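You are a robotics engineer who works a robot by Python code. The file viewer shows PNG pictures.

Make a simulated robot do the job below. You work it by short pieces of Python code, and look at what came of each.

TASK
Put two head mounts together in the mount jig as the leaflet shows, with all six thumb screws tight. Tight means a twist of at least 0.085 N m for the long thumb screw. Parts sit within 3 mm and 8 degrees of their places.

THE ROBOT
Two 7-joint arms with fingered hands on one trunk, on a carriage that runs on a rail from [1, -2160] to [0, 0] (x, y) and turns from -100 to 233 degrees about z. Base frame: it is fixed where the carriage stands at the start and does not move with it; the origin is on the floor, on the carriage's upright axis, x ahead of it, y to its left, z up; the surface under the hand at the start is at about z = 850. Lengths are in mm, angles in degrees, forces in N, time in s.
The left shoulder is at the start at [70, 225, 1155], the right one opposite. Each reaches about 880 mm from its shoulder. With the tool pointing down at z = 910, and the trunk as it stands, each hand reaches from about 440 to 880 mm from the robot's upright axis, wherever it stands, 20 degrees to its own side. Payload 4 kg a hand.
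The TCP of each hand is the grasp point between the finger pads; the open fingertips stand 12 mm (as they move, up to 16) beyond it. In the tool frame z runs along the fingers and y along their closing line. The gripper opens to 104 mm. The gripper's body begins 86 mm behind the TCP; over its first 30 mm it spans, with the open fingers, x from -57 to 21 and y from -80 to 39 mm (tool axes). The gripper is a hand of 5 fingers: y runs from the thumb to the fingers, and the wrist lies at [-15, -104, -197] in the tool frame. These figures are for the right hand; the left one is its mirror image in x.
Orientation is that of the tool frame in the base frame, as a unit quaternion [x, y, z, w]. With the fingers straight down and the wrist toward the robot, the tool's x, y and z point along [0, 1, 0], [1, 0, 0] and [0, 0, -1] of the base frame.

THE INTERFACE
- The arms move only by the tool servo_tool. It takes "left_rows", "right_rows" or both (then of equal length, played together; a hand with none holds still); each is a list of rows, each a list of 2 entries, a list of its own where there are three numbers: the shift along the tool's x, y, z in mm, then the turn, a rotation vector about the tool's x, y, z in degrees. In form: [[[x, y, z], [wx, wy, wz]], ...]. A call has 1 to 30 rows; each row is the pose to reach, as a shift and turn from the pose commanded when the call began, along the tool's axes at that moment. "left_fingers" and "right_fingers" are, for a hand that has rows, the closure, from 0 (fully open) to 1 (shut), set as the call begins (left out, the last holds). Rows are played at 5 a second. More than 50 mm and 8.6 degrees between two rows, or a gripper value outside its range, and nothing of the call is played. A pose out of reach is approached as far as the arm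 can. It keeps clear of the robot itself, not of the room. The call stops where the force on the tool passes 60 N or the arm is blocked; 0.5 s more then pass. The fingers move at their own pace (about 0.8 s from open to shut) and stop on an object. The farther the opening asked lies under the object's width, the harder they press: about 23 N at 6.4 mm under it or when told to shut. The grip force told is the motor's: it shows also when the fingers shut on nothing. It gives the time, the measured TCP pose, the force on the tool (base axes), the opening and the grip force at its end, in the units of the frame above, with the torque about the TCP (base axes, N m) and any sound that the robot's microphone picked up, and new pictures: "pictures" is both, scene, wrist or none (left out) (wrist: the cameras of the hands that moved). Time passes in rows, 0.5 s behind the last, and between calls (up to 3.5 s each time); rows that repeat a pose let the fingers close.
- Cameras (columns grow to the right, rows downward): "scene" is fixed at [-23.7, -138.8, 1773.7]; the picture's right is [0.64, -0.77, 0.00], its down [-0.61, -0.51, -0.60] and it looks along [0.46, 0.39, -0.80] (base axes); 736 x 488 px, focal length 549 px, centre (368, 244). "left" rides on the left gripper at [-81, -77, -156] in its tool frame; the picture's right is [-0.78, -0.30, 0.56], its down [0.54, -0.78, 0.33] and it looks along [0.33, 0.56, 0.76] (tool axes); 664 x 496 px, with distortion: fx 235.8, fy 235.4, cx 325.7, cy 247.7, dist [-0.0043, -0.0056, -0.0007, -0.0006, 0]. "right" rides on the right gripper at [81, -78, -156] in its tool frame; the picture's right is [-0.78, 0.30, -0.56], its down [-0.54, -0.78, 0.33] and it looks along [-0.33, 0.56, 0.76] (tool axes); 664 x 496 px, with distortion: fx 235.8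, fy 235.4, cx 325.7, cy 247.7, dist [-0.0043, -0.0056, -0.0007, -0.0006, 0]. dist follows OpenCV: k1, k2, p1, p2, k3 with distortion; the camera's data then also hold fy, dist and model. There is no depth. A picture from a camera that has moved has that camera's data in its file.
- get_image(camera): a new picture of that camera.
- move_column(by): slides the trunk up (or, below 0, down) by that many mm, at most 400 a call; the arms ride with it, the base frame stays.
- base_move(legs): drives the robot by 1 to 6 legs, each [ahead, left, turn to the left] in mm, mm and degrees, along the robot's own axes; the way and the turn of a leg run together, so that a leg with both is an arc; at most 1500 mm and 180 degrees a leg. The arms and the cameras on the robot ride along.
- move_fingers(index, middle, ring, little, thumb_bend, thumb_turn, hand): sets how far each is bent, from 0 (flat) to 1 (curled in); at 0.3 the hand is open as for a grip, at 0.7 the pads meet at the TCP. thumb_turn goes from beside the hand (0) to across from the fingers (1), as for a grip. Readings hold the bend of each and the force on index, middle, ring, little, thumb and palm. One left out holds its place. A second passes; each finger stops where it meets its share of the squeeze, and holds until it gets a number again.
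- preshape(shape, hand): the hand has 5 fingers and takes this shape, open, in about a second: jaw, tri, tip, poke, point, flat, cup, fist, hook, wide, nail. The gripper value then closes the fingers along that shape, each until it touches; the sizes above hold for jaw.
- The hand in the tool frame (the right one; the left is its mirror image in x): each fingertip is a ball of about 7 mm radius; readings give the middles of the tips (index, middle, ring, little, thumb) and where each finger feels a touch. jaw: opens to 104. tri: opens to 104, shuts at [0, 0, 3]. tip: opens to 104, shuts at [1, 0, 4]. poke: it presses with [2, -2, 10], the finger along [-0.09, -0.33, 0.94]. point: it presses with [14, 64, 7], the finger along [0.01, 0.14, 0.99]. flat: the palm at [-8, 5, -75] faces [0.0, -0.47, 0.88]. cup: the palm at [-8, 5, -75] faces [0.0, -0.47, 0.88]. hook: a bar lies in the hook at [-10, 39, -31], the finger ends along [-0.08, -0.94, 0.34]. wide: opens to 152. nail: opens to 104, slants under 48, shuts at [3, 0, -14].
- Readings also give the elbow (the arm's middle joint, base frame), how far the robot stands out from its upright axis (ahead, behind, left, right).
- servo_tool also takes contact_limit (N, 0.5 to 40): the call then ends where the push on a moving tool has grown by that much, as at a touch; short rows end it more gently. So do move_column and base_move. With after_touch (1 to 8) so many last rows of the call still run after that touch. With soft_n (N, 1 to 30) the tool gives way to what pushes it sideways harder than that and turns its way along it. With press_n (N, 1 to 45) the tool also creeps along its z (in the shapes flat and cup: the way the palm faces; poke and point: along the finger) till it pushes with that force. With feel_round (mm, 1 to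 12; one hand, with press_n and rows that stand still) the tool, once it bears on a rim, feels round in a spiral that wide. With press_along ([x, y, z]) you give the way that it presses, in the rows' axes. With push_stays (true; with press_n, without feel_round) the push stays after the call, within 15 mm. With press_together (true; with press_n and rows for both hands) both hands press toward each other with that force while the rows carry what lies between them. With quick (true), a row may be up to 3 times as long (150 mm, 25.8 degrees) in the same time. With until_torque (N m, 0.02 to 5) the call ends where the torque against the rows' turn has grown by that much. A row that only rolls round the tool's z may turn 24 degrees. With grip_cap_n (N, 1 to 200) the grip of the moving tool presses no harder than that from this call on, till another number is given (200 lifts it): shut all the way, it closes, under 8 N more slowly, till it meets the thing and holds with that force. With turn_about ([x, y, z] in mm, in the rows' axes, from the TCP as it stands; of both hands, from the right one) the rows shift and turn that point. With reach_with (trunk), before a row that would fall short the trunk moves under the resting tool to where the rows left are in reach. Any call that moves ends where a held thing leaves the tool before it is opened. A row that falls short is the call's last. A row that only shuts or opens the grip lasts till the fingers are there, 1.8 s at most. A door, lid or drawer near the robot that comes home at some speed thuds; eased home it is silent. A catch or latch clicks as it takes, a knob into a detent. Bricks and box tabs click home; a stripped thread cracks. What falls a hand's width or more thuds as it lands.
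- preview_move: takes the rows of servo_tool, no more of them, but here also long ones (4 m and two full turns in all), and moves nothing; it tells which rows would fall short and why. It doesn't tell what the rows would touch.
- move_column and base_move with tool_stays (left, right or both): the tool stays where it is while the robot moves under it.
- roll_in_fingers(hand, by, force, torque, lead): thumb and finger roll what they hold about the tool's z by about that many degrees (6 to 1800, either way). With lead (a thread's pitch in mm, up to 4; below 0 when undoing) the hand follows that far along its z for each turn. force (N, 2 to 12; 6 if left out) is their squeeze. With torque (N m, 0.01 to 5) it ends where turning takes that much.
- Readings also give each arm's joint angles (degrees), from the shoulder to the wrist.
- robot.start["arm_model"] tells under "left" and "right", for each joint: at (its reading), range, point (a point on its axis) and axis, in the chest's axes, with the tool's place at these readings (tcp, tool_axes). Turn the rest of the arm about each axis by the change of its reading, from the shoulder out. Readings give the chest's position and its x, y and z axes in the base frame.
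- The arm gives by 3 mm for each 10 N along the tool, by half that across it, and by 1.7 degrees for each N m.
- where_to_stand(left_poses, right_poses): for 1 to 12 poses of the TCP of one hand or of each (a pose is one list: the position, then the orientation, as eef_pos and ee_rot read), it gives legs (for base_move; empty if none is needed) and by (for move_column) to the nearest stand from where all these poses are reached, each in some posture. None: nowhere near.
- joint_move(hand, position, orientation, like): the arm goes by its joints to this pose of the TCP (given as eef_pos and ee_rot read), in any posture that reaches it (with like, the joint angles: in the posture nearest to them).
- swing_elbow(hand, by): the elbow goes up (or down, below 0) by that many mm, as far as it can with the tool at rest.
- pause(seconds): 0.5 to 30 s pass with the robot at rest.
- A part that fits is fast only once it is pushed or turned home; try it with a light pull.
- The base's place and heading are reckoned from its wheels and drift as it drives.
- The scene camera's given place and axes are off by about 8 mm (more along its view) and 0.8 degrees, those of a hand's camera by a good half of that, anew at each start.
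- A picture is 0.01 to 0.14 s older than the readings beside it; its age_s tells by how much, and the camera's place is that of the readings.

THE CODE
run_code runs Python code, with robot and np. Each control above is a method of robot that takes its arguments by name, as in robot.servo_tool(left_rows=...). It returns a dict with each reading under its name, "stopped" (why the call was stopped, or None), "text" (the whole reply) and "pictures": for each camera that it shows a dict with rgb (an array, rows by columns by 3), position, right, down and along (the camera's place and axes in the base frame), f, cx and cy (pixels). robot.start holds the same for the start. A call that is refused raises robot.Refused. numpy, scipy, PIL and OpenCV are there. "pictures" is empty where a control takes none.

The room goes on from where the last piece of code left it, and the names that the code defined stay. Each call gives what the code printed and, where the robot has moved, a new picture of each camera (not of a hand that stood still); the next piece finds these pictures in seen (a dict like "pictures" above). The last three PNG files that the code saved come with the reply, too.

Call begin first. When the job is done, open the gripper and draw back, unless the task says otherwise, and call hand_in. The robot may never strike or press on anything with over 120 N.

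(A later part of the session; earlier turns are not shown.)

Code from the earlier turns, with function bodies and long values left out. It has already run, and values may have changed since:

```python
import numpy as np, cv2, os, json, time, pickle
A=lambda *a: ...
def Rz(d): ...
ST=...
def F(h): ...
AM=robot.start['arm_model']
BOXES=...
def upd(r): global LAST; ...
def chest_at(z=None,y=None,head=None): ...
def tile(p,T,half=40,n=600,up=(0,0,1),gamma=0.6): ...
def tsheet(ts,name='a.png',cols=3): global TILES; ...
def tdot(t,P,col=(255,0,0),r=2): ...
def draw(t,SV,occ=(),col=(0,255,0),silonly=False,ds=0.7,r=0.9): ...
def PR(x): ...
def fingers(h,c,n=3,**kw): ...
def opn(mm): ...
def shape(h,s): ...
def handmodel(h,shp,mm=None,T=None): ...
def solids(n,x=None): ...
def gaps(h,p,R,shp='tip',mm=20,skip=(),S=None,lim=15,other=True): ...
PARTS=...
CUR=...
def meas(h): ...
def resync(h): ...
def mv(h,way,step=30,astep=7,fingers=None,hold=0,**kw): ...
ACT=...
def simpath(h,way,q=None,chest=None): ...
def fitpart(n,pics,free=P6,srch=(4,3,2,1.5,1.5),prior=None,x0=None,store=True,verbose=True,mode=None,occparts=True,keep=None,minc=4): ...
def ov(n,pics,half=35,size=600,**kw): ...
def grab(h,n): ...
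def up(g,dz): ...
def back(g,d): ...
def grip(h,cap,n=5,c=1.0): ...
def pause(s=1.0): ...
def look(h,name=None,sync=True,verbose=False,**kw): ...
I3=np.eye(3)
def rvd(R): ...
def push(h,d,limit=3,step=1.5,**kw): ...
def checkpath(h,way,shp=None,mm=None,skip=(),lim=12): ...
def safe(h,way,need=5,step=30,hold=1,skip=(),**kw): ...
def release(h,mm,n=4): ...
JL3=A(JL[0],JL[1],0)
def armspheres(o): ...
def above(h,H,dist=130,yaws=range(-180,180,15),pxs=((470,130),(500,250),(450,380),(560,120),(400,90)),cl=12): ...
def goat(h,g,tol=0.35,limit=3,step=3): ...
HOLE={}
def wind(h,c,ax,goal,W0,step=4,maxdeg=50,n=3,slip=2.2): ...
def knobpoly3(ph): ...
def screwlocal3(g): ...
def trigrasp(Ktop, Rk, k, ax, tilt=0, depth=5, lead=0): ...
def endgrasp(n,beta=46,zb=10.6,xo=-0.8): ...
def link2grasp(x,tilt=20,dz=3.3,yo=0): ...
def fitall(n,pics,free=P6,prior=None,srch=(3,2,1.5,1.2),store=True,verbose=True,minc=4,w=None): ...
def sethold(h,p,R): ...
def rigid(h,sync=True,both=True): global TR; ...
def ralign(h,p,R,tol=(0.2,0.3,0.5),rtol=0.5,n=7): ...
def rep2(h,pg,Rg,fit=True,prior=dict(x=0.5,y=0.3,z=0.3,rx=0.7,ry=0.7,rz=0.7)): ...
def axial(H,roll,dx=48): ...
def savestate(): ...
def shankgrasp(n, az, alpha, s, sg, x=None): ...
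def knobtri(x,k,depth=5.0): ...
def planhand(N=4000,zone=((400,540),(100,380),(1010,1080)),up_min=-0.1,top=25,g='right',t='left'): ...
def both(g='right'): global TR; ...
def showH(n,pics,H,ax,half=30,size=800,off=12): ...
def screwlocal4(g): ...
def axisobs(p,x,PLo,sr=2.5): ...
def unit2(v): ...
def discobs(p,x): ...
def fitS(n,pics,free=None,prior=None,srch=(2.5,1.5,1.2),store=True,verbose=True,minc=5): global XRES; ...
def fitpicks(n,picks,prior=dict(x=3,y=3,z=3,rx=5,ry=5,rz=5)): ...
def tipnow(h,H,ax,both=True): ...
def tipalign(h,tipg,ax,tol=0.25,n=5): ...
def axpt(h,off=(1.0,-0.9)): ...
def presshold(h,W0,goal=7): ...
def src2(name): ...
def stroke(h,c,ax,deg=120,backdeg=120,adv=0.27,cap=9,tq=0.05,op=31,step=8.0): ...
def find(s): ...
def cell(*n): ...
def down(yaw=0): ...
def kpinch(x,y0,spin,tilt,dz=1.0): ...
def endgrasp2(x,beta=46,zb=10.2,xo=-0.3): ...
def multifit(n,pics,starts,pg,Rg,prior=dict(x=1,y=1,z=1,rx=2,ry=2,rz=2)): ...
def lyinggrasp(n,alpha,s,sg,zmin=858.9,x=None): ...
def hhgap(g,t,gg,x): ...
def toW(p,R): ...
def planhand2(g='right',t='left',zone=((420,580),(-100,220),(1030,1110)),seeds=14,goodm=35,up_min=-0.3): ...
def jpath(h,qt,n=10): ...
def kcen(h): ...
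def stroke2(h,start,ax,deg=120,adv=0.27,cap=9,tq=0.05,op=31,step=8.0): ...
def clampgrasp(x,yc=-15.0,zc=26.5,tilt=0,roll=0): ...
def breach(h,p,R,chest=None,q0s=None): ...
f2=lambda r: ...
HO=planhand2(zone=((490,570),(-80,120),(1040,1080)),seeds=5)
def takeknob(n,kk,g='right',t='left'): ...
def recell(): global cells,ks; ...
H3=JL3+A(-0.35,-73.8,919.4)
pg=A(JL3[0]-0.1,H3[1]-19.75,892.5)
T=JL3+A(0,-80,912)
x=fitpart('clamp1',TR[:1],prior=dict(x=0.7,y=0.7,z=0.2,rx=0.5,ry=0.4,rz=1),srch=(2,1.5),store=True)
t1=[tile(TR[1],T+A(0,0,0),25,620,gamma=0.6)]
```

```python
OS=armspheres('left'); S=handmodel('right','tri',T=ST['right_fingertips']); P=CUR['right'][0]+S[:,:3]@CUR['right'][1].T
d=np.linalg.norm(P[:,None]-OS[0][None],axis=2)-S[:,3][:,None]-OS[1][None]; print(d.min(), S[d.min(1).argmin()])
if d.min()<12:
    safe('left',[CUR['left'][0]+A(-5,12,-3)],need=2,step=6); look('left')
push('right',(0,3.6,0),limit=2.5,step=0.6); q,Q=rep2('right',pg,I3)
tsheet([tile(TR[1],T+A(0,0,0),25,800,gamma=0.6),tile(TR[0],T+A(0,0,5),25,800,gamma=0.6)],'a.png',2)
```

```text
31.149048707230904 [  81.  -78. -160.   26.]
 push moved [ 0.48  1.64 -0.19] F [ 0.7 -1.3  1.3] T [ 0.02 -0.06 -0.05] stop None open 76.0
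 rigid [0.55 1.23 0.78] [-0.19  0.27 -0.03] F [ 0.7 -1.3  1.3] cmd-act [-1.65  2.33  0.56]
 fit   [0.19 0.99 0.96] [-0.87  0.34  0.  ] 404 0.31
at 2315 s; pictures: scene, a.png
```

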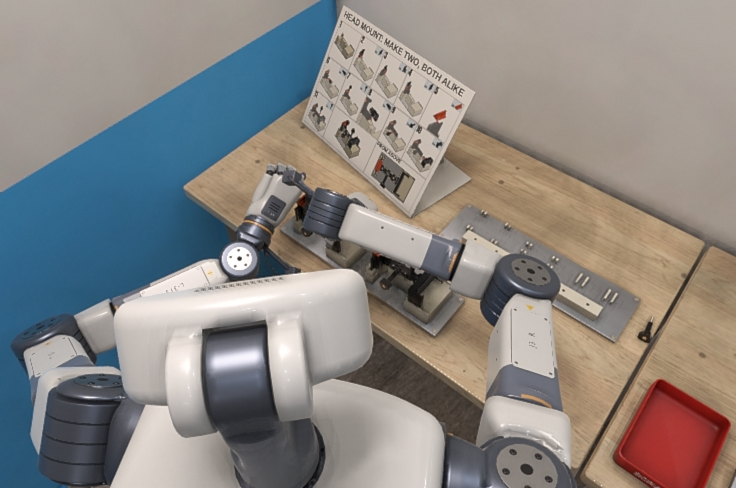

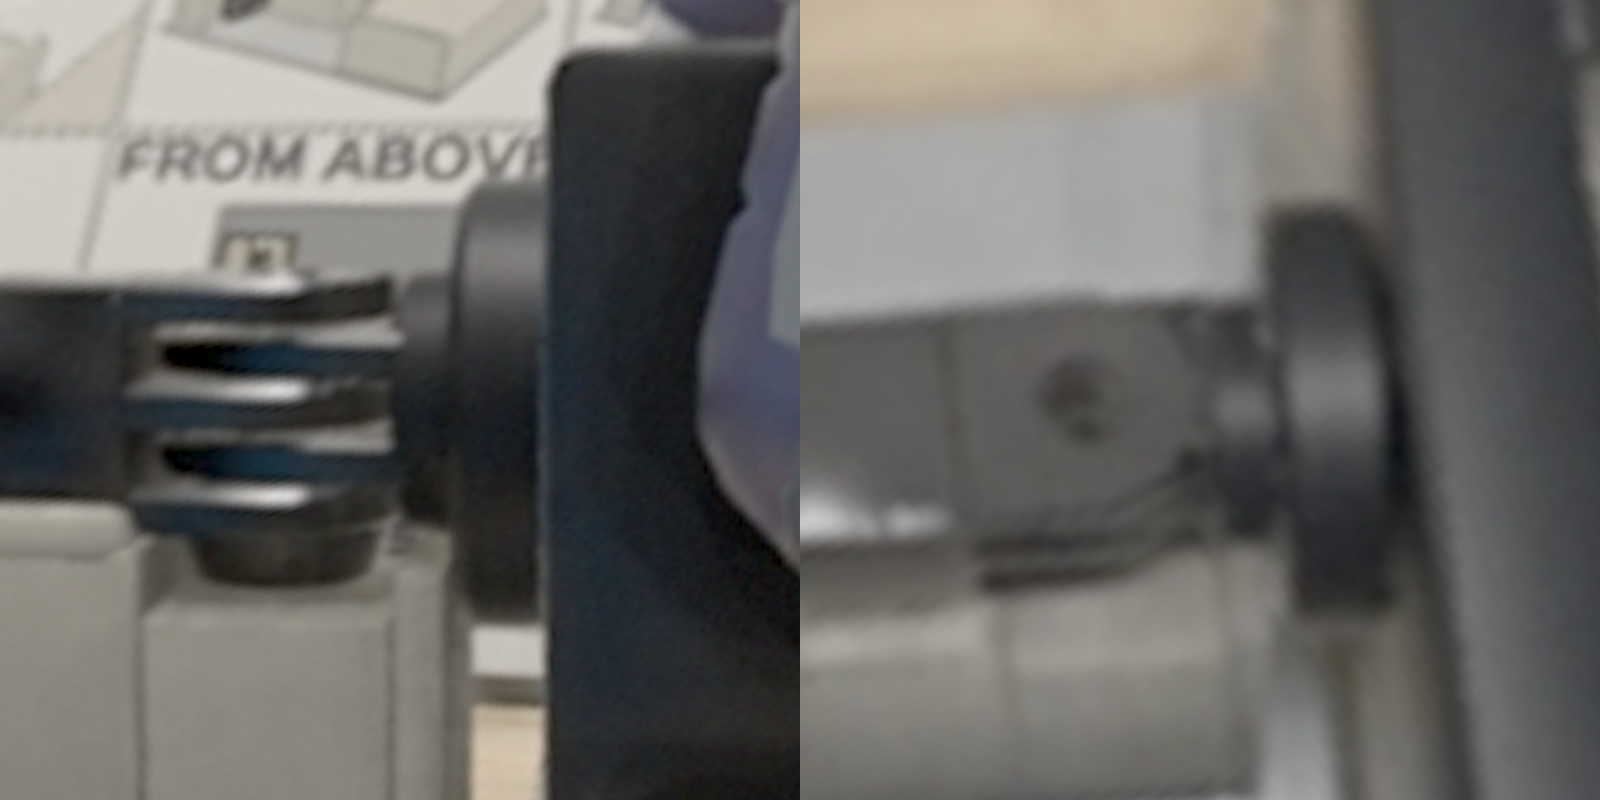

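```python
mv('right',CUR['right'][0]+A(0,-1.6,0),hold=2); q,Q=rep2('right',pg,I3); sethold('right',A(q[0],q[1],892.5),I3)
fingers('right',opn(82),3); release('right',92,3)
mv('right',back(CUR['right'],20),step=5); mv('right',back(CUR['right'],25),step=15,hold=1)
a=look('right'); b=look('left',sync=False)
fitpart('clamp1',[a],free=['x','y','rz'],srch=(2,1.5),prior=dict(x=1,y=1,rz=1)); p,R=PR(PARTS['clamp1']); print(p-JL3,rvd(R),p+R@A(0,19.75,0)-JL3)
safe('left',[CUR['left'][0]+A(-70,40,10)],need=8,step=20)
shape('right','tip'); fingers('right',opn(18))
BOXES['asmL']=([432,325,850],[528,475,965])
c=above('right',H3,dist=140)
t=tile(c,H3,14,620,gamma=0.5); th=np.linspace(0,6.28,30); tdot(t,H3+np.c_[2.7*np.cos(th),2.7*np.sin(th),0*th],(0,255,0),1)
tsheet([tile(b,T,35,620),t,tile(c,H3+A(0,-10,0),55,620,gamma=0.5)],'a.png',3)
```

```text
rigid [0.39 1.21 1.01] [-0.18  0.35 -0.  ] F [ 0.5 -0.2  0.2] cmd-act [-1.52  0.75  0.33]
 fit   [0.19 1.04 0.94] [-0.86  0.36 -0.22] 403 0.28
clamp1 p [485.35 362.99 892.5 ] d [0.58 0.24 0.  ] rot [ 0.   0.  -0.2] sd [0.07 0.04 0.08] n 294 med 0.20
[  0.68 -92.27 892.5 ] [ 0.   0.  -0.2] [  0.75 -72.52 892.5 ]
 path {} ik 0.000 qmargin 31 forearm 129 [ 29.  59. -53. 113. -65. -38.  79.]
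 above: ang 41 cam-H [  3.17  -4.13 141.96] clear 23
at 2327 s; pictures: scene, right, left, a.png
```

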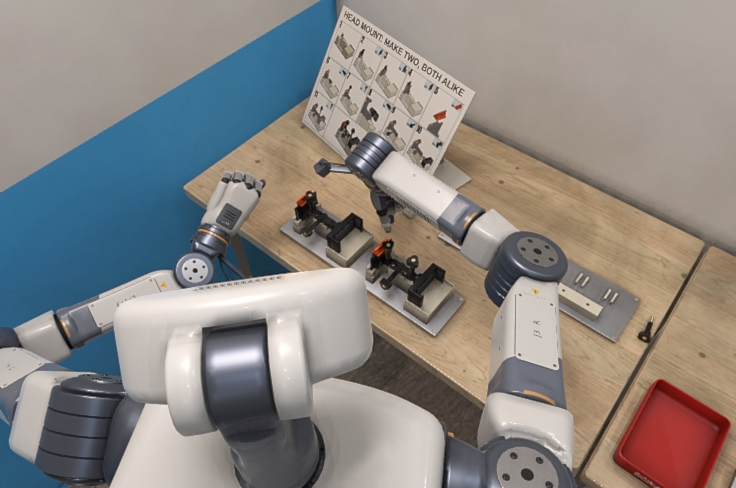

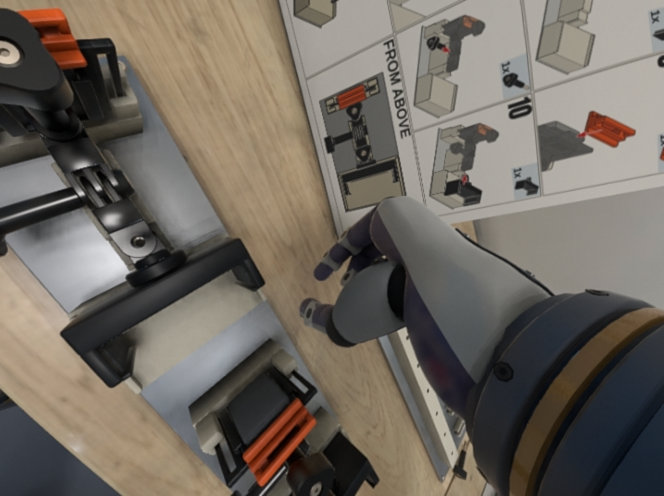

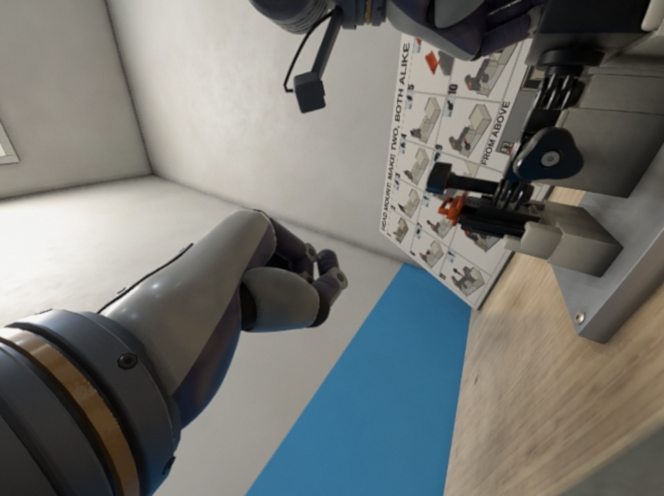

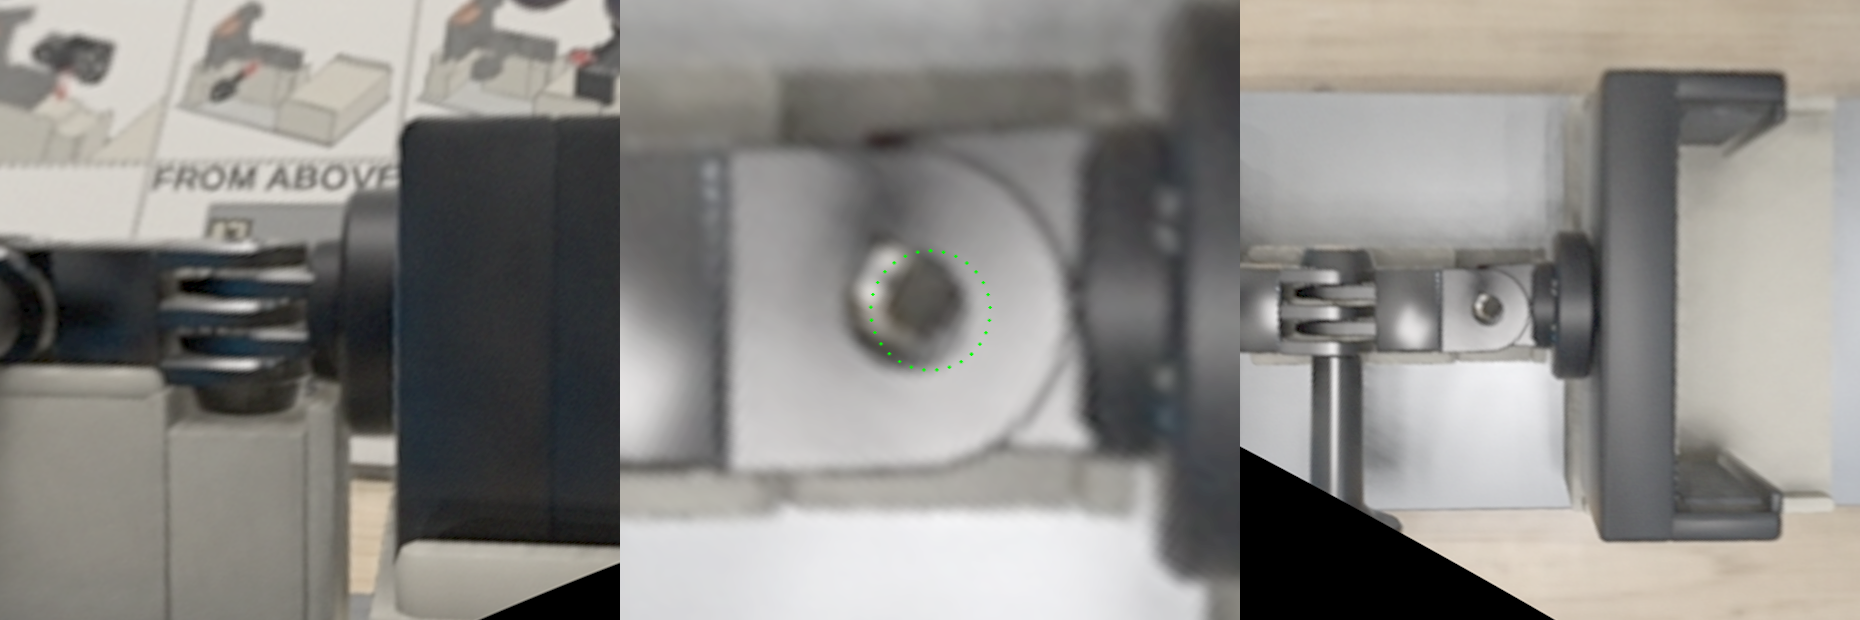

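```python
HOLE['L3']=JL3+A(0.15,-72.8,919.4); savestate()
print(PR(PARTS['screw6']), ST['chest position'], ST['trunk travel left (down, up)'])
find('def lyinggrasp'); 
for alpha,sg in ((110,1),(100,1)):
    g=lyinggrasp('screw6',alpha,16.5,sg); print(alpha,sg,g[1].round(2).tolist(),gaps('right',*g,shp='tip',mm=17,lim=25,other=False))
    for z in (1120,1200):
      for y in (0,-150,-300):
        print('  z',z,'y',y,[(hd,f2(breach('right',*g,chest_at(z,y,hd)))) for hd in (0,15,30,45,60,80)])
```

```text
(array([ 716.99, -215.01,  854.04]), array([[-0.16, -0.09, -0.98],
       [ 0.81, -0.59, -0.07],
       [-0.57, -0.8 ,  0.17]])) [-1.0, -2.9, 1185.1] [-679.0, 261.0]
['code250']
110 1 [[0.87, 0.07, -0.49], [0.06, -1.0, -0.04], [-0.49, 0.0, -0.87]] {'room': (1.3, [0, -16, 3]), 'static': (9.1, [0, -21, -6]), 'screw6': (4.2, [0, 15, 4])}
  z 1120 y 0 [(0, None), (15, None), (30, (6, 69)), (45, (2, 69)), (60, (28, 69)), (80, (31, 69))]
  z 1120 y -150 [(0, None), (15, None), (30, (1, 69)), (45, (3, 50)), (60, (-3, 29)), (80, (31, 69))]
  z 1120 y -300 [(0, None), (15, None), (30, None), (45, (-3, 62)), (60, (0, 13)), (80, (22, 69))]
  z 1200 y 0 [(0, None), (15, None), (30, (12, 69)), (45, (-41, 22)), (60, (29, 69)), (80, (11, 69))]
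  z 1200 y -150 [(0, None), (15, None), (30, (5, 69)), (45, (9, 69)), (60, (9, 62)), (80, (37, 69))]
  z 1200 y -300 [(0, None), (15, None), (30, None), (45, None), (60, (7, 43)), (80, (15, 69))]
100 1 [[0.94, 0.07, -0.34], [0.07, -1.0, -0.02], [-0.34, 0.0, -0.94]] {'room': (1.8, [0, -16, 3]), 'static': (9.8, [0, -19, -3]), 'screw6': (4.3, [0, 15, 4])}
  z 1120 y 0 [(0, None), (15, (11, 81)), (30, (10, 81)), (45, (4, 81)), (60, (31, 81)), (80, (9, 81))]
  z 1120 y -150 [(0, None), (15, None), (30, (8, 70)), (45, (6, 34)), (60, (-2, 21)), (80, (27, 81))]
  z 1120 y -300 [(0, None), (15, None), (30, None), (45, (5, 30)), (60, (4, -4)), (80, (26, 81))]
  z 1200 y 0 [(0, None), (15, (16, 81)), (30, (16, 81)), (45, (15, 81)), (60, (36, 81)), (80, (11, 81))]
  z 1200 y -150 [(0, None), (15, None), (30, (13, 81)), (45, (14, 57)), (60, (11, 47)), (80, (37, 81))]
  z 1200 y -300 [(0, None), (15, None), (30, None), (45, (10, 50)), (60, (12, 28)), (80, (31, 81))]
at 2327 s; pictures: none, as the robot has not moved
```

```python
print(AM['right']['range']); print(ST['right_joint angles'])
for alpha in (110,100):
    g=lyinggrasp('screw6',alpha,16.5,1)
    for hd in (30,60): print(alpha,hd,breach('right',*g,chest_at(1190,0,hd)))
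g=lyinggrasp('screw6',105,16.5,1)
way=[up(CUR['right'],80),(A(560,150,1060),down(-10)),(A(640,-50,1040),down(-45)),up(g,120),up(g,60),g]
for i in range(1,len(way)+1): print(simpath('right',way[:i]))
cell(250)
src2('planhand2')
```

```text
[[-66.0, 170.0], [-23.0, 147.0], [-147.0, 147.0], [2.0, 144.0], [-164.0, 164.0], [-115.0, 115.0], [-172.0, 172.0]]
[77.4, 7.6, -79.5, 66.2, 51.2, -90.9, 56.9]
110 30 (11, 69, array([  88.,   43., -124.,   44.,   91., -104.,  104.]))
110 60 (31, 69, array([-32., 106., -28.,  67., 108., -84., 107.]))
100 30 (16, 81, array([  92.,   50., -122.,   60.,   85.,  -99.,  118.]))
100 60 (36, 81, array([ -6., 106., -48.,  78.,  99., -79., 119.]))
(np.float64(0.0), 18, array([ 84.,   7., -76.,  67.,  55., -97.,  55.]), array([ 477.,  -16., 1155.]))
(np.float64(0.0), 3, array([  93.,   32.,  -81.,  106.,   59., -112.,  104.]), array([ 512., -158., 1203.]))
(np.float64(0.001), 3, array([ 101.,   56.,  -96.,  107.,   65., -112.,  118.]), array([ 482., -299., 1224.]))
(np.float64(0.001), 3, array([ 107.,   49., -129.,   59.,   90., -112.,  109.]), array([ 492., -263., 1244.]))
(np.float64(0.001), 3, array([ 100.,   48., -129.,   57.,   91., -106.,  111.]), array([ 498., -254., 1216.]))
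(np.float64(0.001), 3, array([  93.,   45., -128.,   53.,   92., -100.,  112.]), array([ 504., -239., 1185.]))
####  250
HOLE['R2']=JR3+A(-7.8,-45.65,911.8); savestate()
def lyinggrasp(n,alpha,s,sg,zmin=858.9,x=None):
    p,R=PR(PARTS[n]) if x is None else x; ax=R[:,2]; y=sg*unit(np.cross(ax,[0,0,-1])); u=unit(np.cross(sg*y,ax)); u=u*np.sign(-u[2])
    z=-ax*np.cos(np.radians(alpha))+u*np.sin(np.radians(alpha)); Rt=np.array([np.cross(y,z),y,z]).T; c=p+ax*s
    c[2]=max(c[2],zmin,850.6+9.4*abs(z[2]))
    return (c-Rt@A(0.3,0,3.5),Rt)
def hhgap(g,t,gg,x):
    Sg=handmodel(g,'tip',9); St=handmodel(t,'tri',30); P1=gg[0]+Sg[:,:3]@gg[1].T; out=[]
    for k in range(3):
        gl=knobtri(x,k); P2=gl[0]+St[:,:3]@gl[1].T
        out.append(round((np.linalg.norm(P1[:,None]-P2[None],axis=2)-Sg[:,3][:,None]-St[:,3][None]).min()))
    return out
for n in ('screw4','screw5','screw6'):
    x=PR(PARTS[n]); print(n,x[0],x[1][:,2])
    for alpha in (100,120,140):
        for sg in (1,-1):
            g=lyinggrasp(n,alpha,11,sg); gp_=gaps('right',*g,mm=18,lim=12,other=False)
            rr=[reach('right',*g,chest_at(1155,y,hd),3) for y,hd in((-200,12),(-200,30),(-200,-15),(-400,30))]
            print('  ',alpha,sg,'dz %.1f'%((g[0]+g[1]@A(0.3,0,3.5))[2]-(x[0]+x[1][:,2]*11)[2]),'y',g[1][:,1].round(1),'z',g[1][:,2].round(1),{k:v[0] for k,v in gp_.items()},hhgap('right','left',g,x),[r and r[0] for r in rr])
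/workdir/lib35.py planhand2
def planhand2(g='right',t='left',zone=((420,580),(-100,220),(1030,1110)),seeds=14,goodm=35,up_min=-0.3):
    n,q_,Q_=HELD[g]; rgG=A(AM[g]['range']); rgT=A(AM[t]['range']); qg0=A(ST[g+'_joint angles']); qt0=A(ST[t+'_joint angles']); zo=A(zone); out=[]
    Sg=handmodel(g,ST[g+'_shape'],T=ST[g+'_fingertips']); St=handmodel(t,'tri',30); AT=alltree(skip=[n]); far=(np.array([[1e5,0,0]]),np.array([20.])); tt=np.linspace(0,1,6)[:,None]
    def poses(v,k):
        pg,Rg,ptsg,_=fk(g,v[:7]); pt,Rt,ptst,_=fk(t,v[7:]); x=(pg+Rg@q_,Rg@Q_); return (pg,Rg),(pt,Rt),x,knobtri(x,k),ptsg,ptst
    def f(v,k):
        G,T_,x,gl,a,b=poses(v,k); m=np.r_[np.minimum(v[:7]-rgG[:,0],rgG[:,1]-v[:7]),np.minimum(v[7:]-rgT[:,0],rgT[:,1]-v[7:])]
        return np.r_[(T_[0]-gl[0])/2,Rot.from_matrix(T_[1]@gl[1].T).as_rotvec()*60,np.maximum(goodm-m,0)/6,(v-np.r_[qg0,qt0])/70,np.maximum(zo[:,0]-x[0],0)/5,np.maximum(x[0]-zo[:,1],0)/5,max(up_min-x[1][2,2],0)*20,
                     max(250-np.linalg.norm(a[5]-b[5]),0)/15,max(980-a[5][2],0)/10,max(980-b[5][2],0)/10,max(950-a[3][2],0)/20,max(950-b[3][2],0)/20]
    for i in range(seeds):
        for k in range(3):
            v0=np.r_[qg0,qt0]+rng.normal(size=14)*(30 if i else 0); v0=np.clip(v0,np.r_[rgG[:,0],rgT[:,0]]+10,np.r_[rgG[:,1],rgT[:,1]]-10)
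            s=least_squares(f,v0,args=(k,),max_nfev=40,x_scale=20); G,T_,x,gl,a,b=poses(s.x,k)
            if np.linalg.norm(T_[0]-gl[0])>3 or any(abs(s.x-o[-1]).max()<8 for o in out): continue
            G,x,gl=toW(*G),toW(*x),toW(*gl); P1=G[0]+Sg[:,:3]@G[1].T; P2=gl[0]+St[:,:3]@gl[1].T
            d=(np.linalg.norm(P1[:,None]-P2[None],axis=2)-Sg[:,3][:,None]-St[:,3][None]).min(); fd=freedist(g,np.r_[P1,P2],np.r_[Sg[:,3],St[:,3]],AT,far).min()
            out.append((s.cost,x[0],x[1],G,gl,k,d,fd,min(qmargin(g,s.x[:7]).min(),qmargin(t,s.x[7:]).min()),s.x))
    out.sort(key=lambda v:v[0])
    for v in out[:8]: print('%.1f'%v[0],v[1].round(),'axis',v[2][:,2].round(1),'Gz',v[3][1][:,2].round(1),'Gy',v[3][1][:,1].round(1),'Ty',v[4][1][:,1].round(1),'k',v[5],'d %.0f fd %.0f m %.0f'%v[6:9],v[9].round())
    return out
at 2327 s; pictures: none, as the robot has not moved
```

```python
find('def jpath'); src2('jpath')
g=lyinggrasp('screw6',103,16.5,1); print(hhgap('right','left',g,PR(PARTS['screw6'])), hhgap('right','left',lyinggrasp('screw6',110,16.5,1),PR(PARTS['screw6'])))
r=breach('right',*up(g,70)); print(r)
print(CUR['right'])
safe('right',[(CUR['right'][0]+A(-15,-10,100),CUR['right'][1])],need=8,step=25); print(ST['right_joint angles'])
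way=jpath('right',r[2],12); print([w[0].round() for w in way]); print(checkpath('right',way))
```

```text
['code266']
none jpath
[8, 7, 8] [9, 7, 11]
(8, 128, array([ 102.,   50., -127.,   61.,   89., -107.,  113.]))
(array([564.58, 296.68, 907.78]), array([[-0.45,  0.88, -0.16],
       [ 0.87,  0.39, -0.29],
       [-0.19, -0.27, -0.94]]))
 path {} ik 0.001 qmargin 14 forearm 119 [  85.    9.  -75.   72.   57. -101.   57.]
[85.3, 9.2, -75.2, 72.6, 56.8, -101.1, 57.6]
[array([576., 254., 996.]), array([601., 219., 985.]), array([625., 182., 976.]), array([647., 142., 968.]), array([666., 100., 961.]), array([682.,  57., 956.]), array([695.,  12., 951.]), array([704., -34., 947.]), array([709., -80., 943.]), array([ 711., -126.,  939.]), array([ 709., -173.,  935.]), array([ 702., -218.,  932.])]
 path {} ik 0.001 qmargin 3 forearm 118 [  95.   52. -113.   60.   80. -112.  112.]
99
at 2328 s; pictures: scene, right
```

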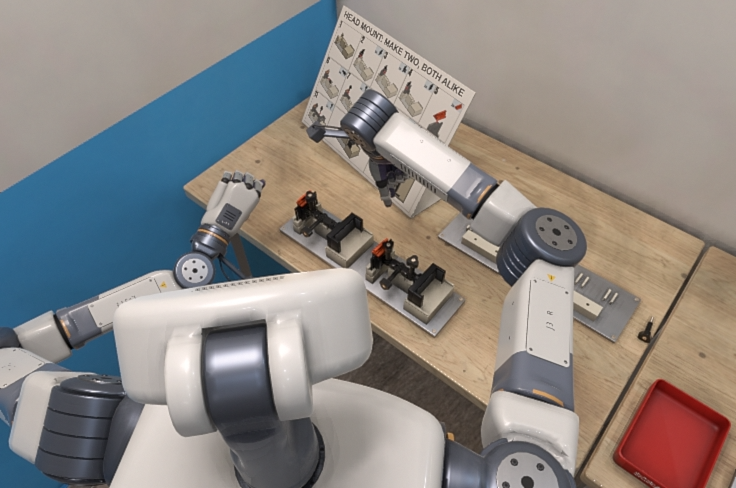

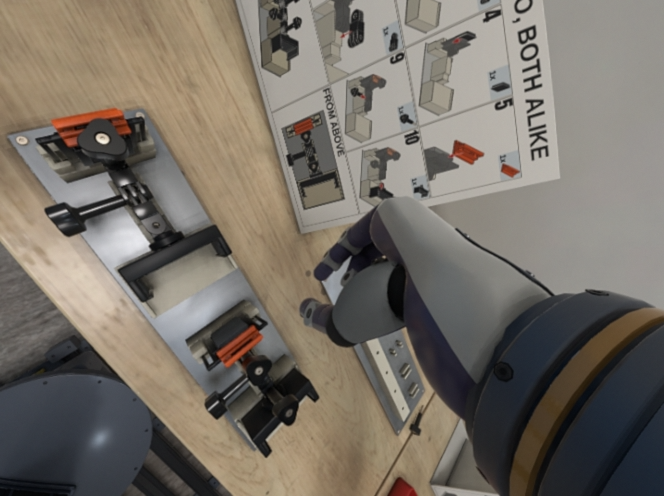

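```python
for z in (1190,1250,1300,1350):
    print(z,[(hd,f2(breach('right',*g,chest_at(z,0,hd))),f2(breach('right',*up(g,60),chest_at(z,0,hd)))) for hd in (20,30,40)])
print(ST['chest position'],CUR['left'][0])
```

```text
1190 [(20, (14, 78), (10, 138)), (30, (14, 78), (10, 127)), (40, (14, 78), (7, 112))]
1250 [(20, (18, 78), (14, 138)), (30, (19, 78), (14, 138)), (40, (20, 78), (14, 133))]
1300 [(20, None, (17, 138)), (30, (23, 78), (18, 138)), (40, (25, 78), (13, 135))]
1350 [(20, None, None), (30, (17, 78), (22, 138)), (40, (29, 78), (24, 138))]
[-1.0, -2.9, 1184.8] [ 414.16  529.53 1005.68]
at 2328 s; pictures: none, as the robot has not moved
```

```python
upd(robot.move_column(by=100.)); ACT.clear()
for h in('left','right'): resync(h)
print(ST['chest position'],CUR['left'][0],CUR['right'][0])
g=lyinggrasp('screw6',105,16.5,1)
r=breach('right',*up(g,70)); print(r)
way=jpath('right',r[2],12); print([w[0].round() for w in way])
safe('right',way,need=10,step=30,astep=7); print(ST['right_joint angles'])
a=look('right')
safe('right',[up(g,28)],need=5,step=15); b=look('right'); print(ST['right_joint angles'],a['nloc'],b['nloc'])
x=fitS('screw6',[a,b],free=['x','y','rz','ph'],prior=dict(x=2,y=2,rz=4,ph=3),srch=(4,3,2,1.5))
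tsheet(ov('screw6',[a,b],45,700),'a.png',2)
```

```text
[1.5, -0.5, 1284.2] [ 413.51  531.07 1105.07] [ 549.17  288.74 1107.66]
(15, 140, array([  87.,   46., -121.,   51.,   88., -100.,  112.]))
[array([ 574.,  259., 1085.]), array([ 597.,  226., 1064.]), array([ 619.,  190., 1044.]), array([ 639.,  152., 1026.]), array([ 657.,  112., 1009.]), array([672.,  69., 994.]), array([685.,  25., 980.]), array([695., -21., 968.]), array([701., -68., 958.]), array([ 705., -116.,  949.]), array([ 705., -165.,  942.]), array([ 702., -214.,  937.])]
 path {} ik 0.001 qmargin 3 forearm 133 [  70.   49.  -83.   51.   62. -112.  109.]
[66.3, 48.2, -74.7, 51.4, 55.7, -114.3, 107.2]
 path {} ik 0.001 qmargin 3 forearm 132 [  64.   44.  -78.   44.   56. -108.  107.]
[62.9, 43.7, -74.9, 44.0, 54.0, -108.8, 106.1] (30, 134) (14, 105)
screw6 p [ 717.12 -214.99  854.04] d [0.13 0.03 0.  ] rot [ 0.    0.   -0.34] ph -5.9 sd [0.16 0.07 0.18 1.39] n 149 med 0.21 axis obs [19, 18] disc 0 xres 0.32
at 2337 s; pictures: scene, right, left, a.png
```

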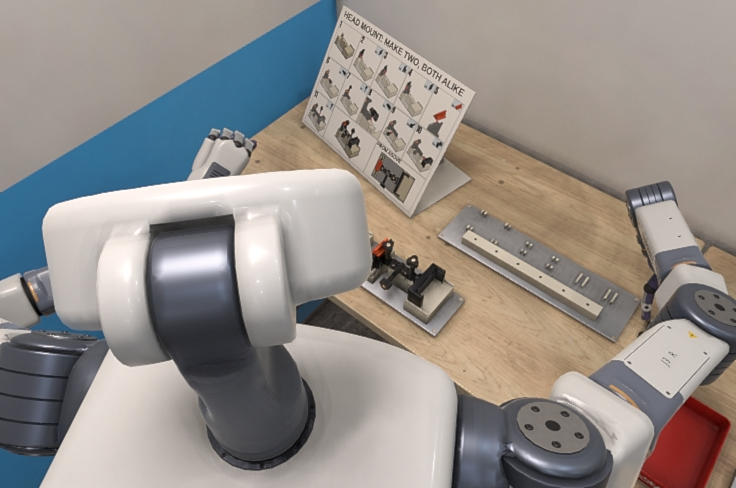

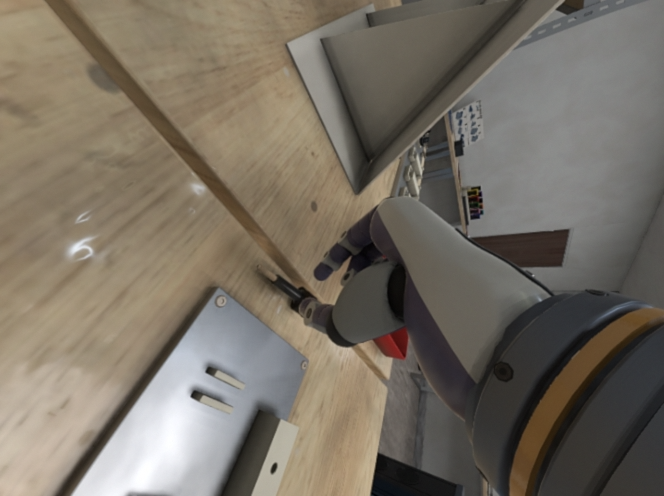

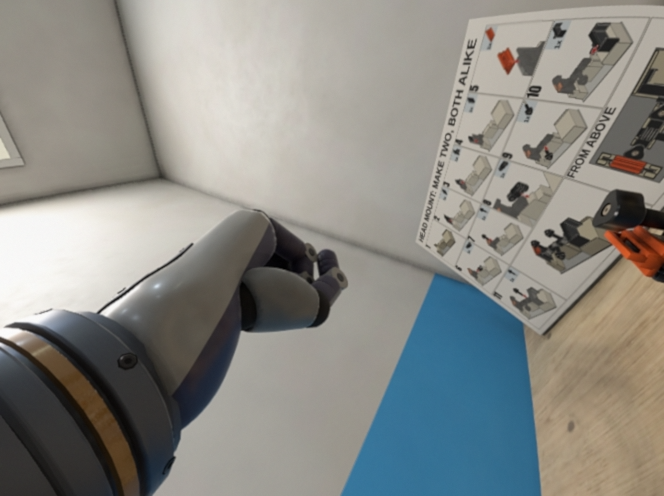

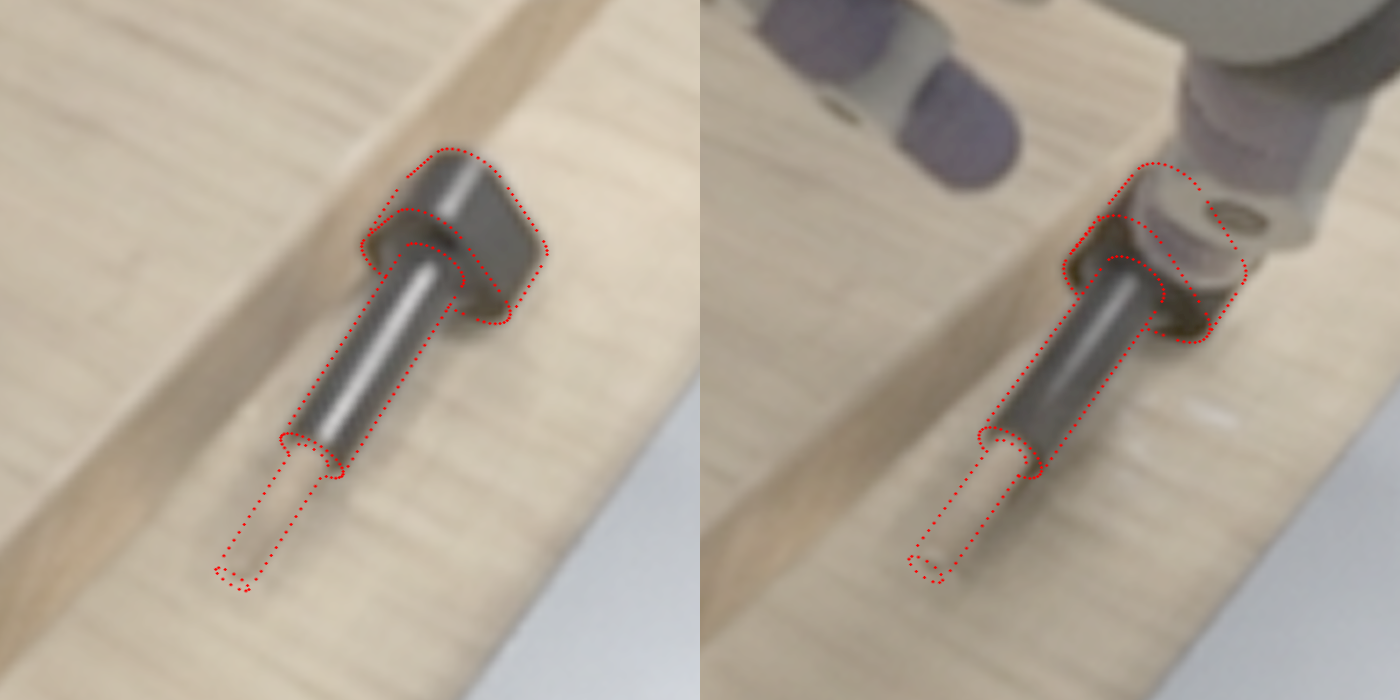

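```python
upd(robot.swing_elbow(hand='right',by=45.)); resync('right'); print(ST['right_joint angles'],ST['right_elbow'])
g=lyinggrasp('screw6',107,16.5,1)
fingers('right',opn(17),2)
look('right')
mv('right',up(g,8),step=8,hold=1); e0=look('right'); print(e0['nloc'],e0['lsd'])
x=fitS('screw6',[e0],free=['x','y','rz'],prior=dict(x=1,y=1,rz=1),srch=(3,2,1.5),store=False)
goat('right',g,tol=0.4,limit=2.5,step=2)
print(ST['right_finger forces'],F('right'),ST['right_joint angles'])
e1=look('right',sync=False)
tsheet(ov('screw6',[e0,e1],40,700),'a.png',2)
```

```text
[74.1, 43.7, -103.9, 43.8, 75.9, -100.8, 109.9] [494.8, -234.4, 1209.8]
(6, 106) [0.17 0.13 0.25]
screw6 p [ 717.09 -215.28  854.04] d [-0.04 -0.3   0.  ] rot [ 0.    0.   -0.65] ph 0.0 sd [0.42 0.1  0.26] n 52 med 0.10 axis obs [16] disc 0 xres 0.15
  at goal err (tool axes) [-0.19 -0.24 -0.78] rot [-0.04  0.2   0.21] F [ 0.7 -0.2  1.1]
[0.0, 0.0, 0.1, 0.0, 2.1, 0.1] [ 0.7 -0.2  1.1] [69.9, 37.5, -103.1, 31.5, 76.1, -98.8, 103.8]
at 2343 s; pictures: scene, right, a.png
```

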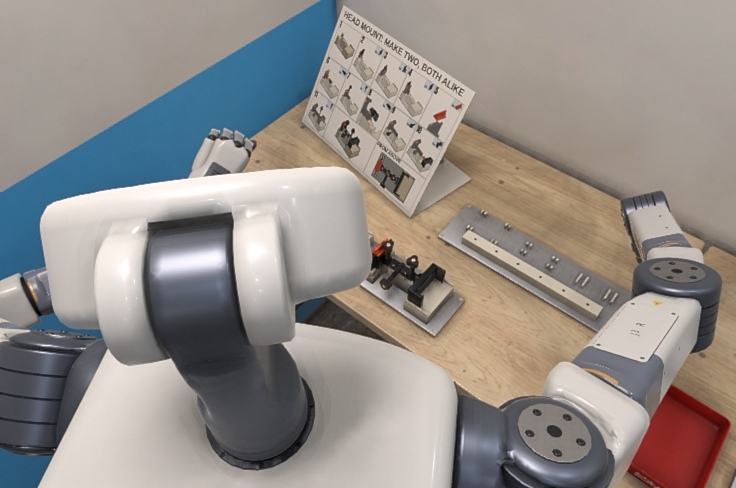

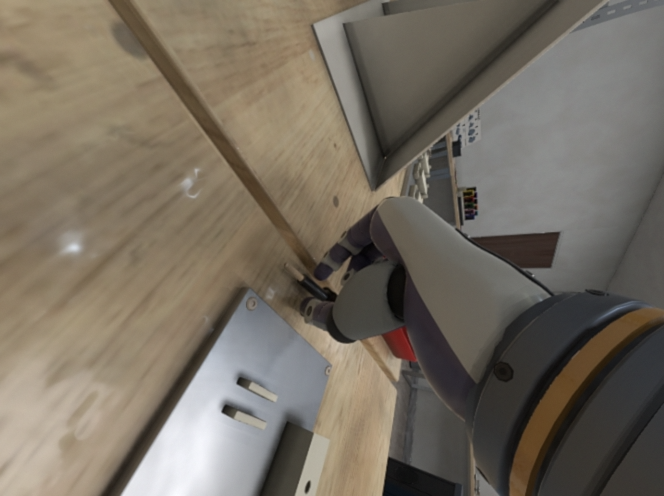

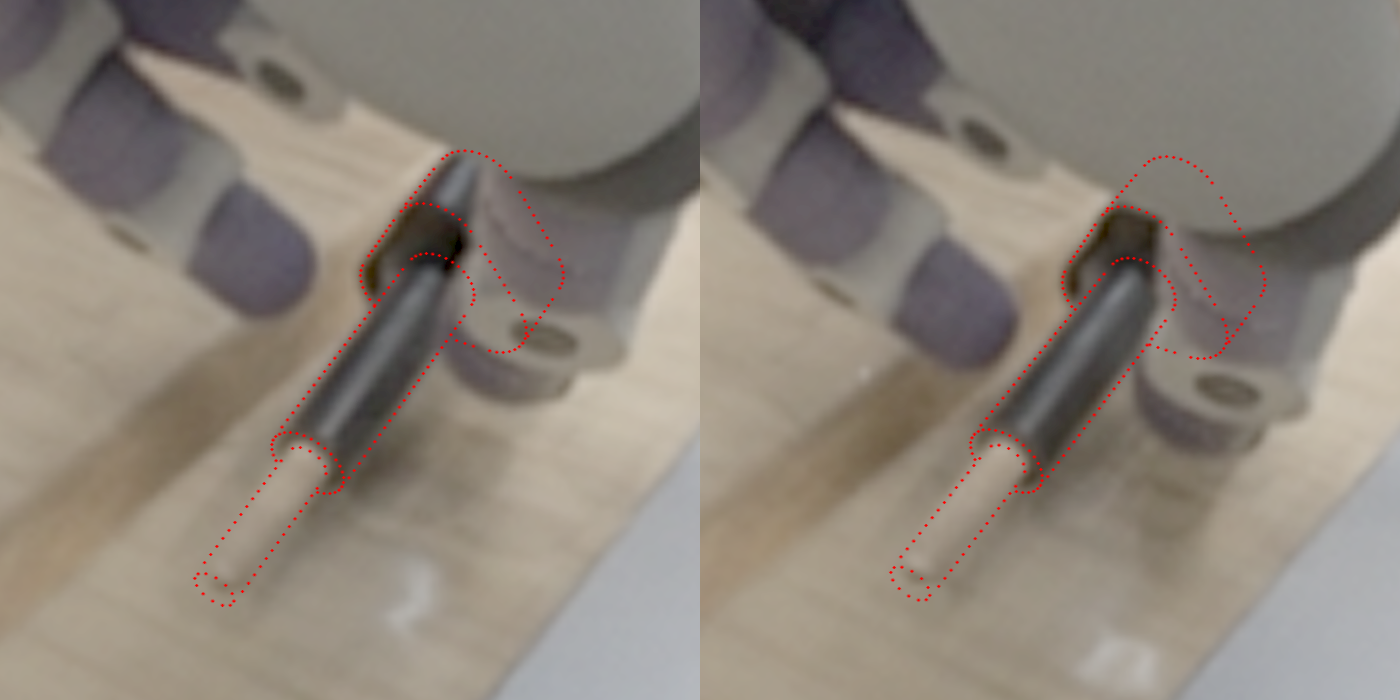

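```python
z0=meas('right')[0].copy()
mv('right',CUR['right'][0]+A(0,0,1.1),hold=2); print(meas('right')[0]-z0,ST['right_finger forces'],F('right'))
grip('right',8,n=8); print(ST['right_touch'])
e=look('right'); grab('right','screw6')
tsheet(ov('screw6',[e],40,700),'a.png',1)
```

```text
[-0.78 -0.54 -0.74] [0.0, 0.1, 0.0, 0.0, 0.2, 0.0] [ 0.5  1.  -0.8]
grip right open 5.2 force 7.9 [8.4, 0.1, 0.0, 0.0, 7.7, 0.0] tips [1.1, 9.7, 3.7] [-1.0, -11.6, 3.1] F [-1.  -0.2  0.1]
[[1.6, 4.6, 4.8], None, None, None, [1.2, -5.7, 4.1]]
at 2346 s; pictures: scene, right, a.png
```

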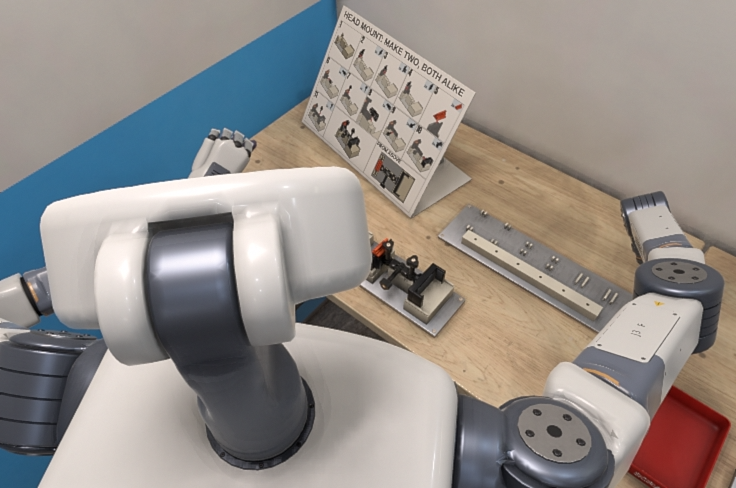

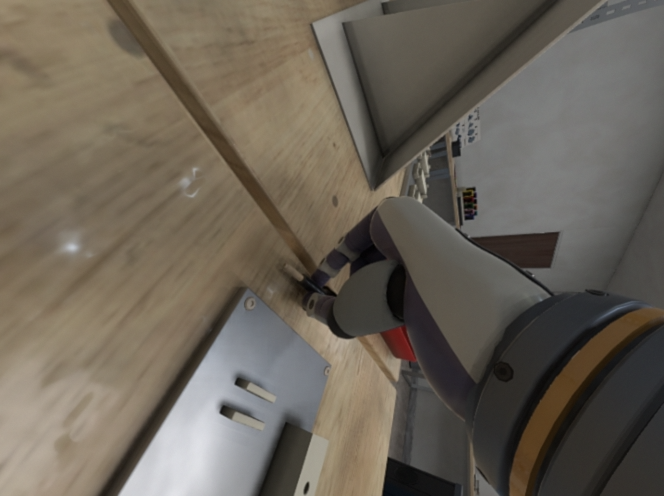

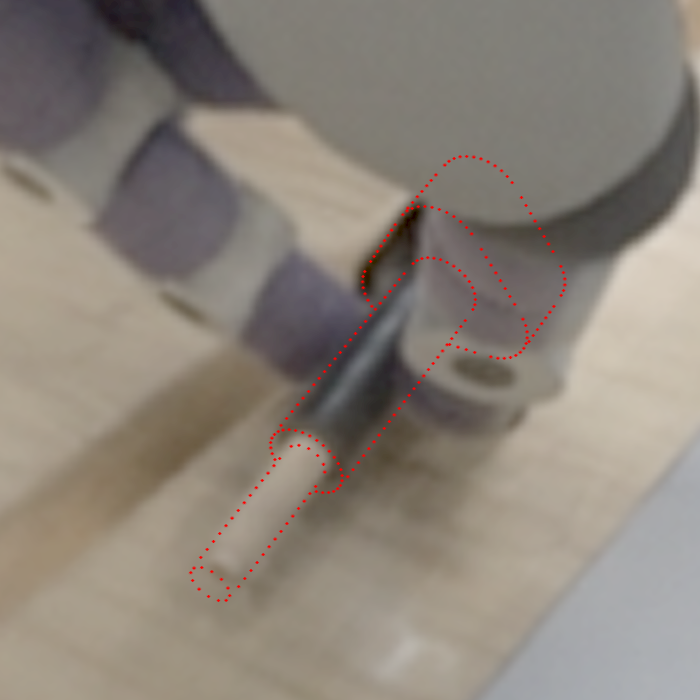

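```python
mv('right',CUR['right'][0]+A(0,0,12),step=4,contact_limit=3.,hold=1); print(ST['right_finger forces'],ST['right_touch'])
pause(1.0); print(ST['right_finger forces'])
rigid('right',both=False)
x=fitS('screw6',TR,prior=dict(x=0.7,y=0.7,z=0.7,rx=3,rz=3,ph=4),free=['x','y','z','rx','rz','ph']); sethold('right',*PR(PARTS['screw6']))
t1=ov('screw6',TR,45,700)
assert ST['right_finger forces'][0]>2
R_=CUR['right'][1]
way=[(CUR['right'][0]+A(-5,5,25),R_),(A(680,-130,930),Rz(10)@R_),(A(640,0,980),Rz(25)@R_),(A(600,100,1040),Rz(40)@R_)]
print(checkpath('right',way))
tsheet(t1,'a.png',1)
```

```text
[7.4, 0.1, 0.0, 0.0, 7.6, 0.0] [[1.0, 3.3, 3.8], None, None, None, [1.4, -6.2, 3.8]]
[7.4, 0.0, 0.0, 0.0, 7.6, 0.0]
screw6 p [ 717.89 -214.79  865.62] d [ 0.26 -0.48  0.08] rot [-0.99  0.   -0.36] ph 2.0 sd [0.62 0.35 0.52 2.52 0.44 2.73] n 33 med 0.09 axis obs [11] disc 0 xres 0.37
 path {} ik 0.001 qmargin 3 forearm 141 [  98.   17. -116.   69.   87. -112.  114.]
99
at 2348 s; pictures: scene, right, a.png
```

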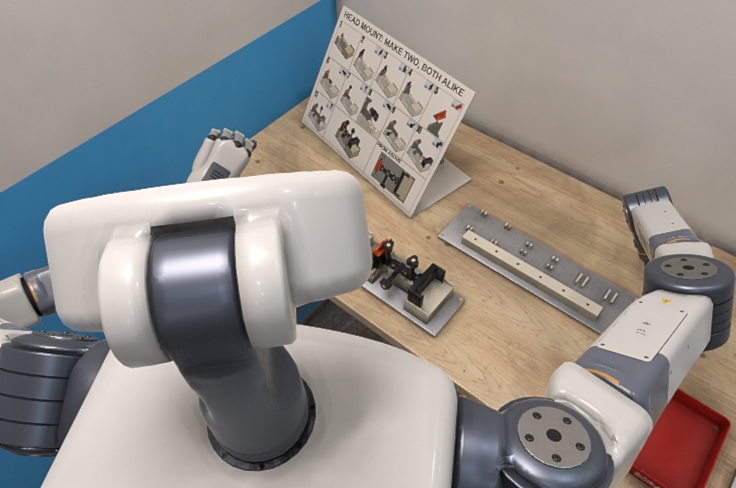

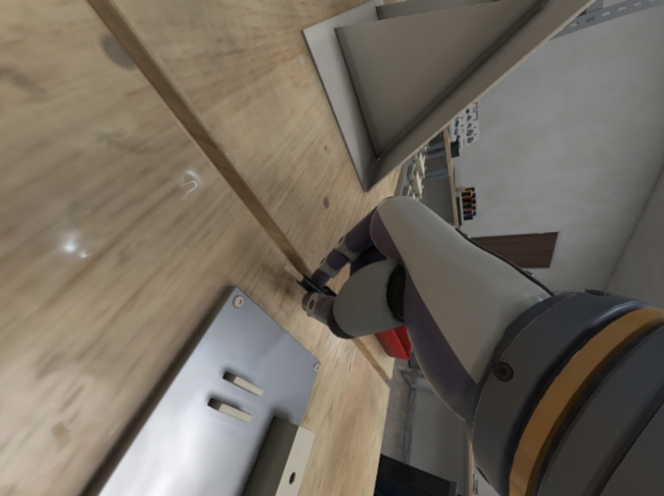

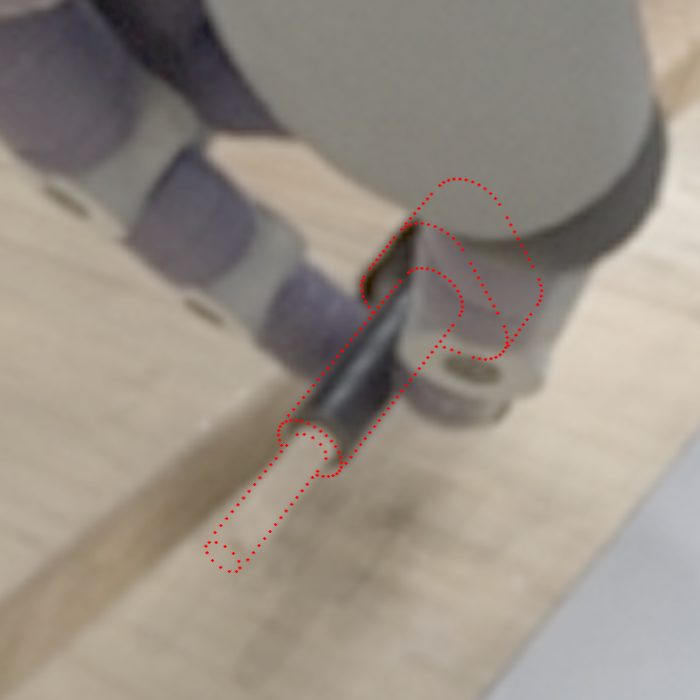

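```python
safe('right',[(CUR['right'][0]+A(-5,5,25),R_),(A(690,-170,925),R_)],need=3,step=12); print(ST['right_joint angles'],ST['right_finger forces'])
print(HO[1][9].round(), HO[1][3], HO[1][1])
for qt in ([75,35,-90,75,65,-75,75],[80,30,-90,80,60,-70,60]):
    way=jpath('right',qt,12); print([w[0].round() for w in way][::2],way[-1][0],way[-1][1][:,2]); print(checkpath('right',way))
print(ST['left_joint angles'])
wl=jpath('left',[60,70,-40,105,100,-70,-10],14); print([w[0].round() for w in wl]); print(checkpath('left',wl))
```

```text
path {} ik 0.001 qmargin 8 forearm 141 [  80.   42. -107.   49.   80. -107.  114.]
[78.8, 41.9, -105.2, 48.4, 79.0, -107.6, 113.3] [7.3, 0.0, 0.0, 0.0, 7.6, 0.0]
[ 100.   11. -112.  110.   -7.  -49.   23.   93.   43.  -78.   76.  118.  -80.   -8.] (array([ 514.85,   76.36, 1078.51]), array([[-0.06, -0.39,  0.92],
       [-0.12,  0.92,  0.38],
       [-0.99, -0.09, -0.1 ]])) [ 515.73   73.7  1062.2 ]
[array([ 692., -148.,  918.]), array([ 693., -102.,  908.]), array([691., -53., 902.]), array([684.,  -3., 901.]), array([674.,  48., 905.]), array([659.,  98., 913.])] [650.02 122.99 919.87] [-0.37 -0.01 -0.93]
 path {'static': (4.8, [-20, 7, 21], [679, 22, 902])} ik 0.001 qmargin 9 forearm 155 [ 80.  35. -99.  75.  70. -71.  77.]
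4.8
[array([ 694., -141.,  921.]), array([698., -80., 917.]), array([696., -17., 919.]), array([687.,  47., 928.]), array([671., 112., 943.]), array([648., 174., 965.])] [633.23 203.9  978.42] [-0.18 -0.09 -0.98]
 path {} ik 0.000 qmargin 9 forearm 155 [ 86.  30. -99.  80.  65. -66.  63.]
99
[29.1, 59.5, -52.4, 113.6, -64.6, -38.6, 79.2]
[array([ 410.,  565., 1109.]), array([ 405.,  595., 1109.]), array([ 398.,  620., 1107.]), array([ 390.,  639., 1104.]), array([ 381.,  651., 1099.]), array([ 372.,  657., 1095.]), array([ 364.,  657., 1092.]), array([ 356.,  650., 1091.]), array([ 349.,  637., 1094.]), array([ 342.,  620., 1100.]), array([ 335.,  598., 1111.]), array([ 328.,  573., 1128.]), array([ 320.,  546., 1150.]), array([ 310.,  518., 1177.])]
 path {} ik 0.000 qmargin 31 forearm 151 [ 66.  72. -49. 105. 103. -67. -11.]
99
at 2350 s; pictures: scene, right
```

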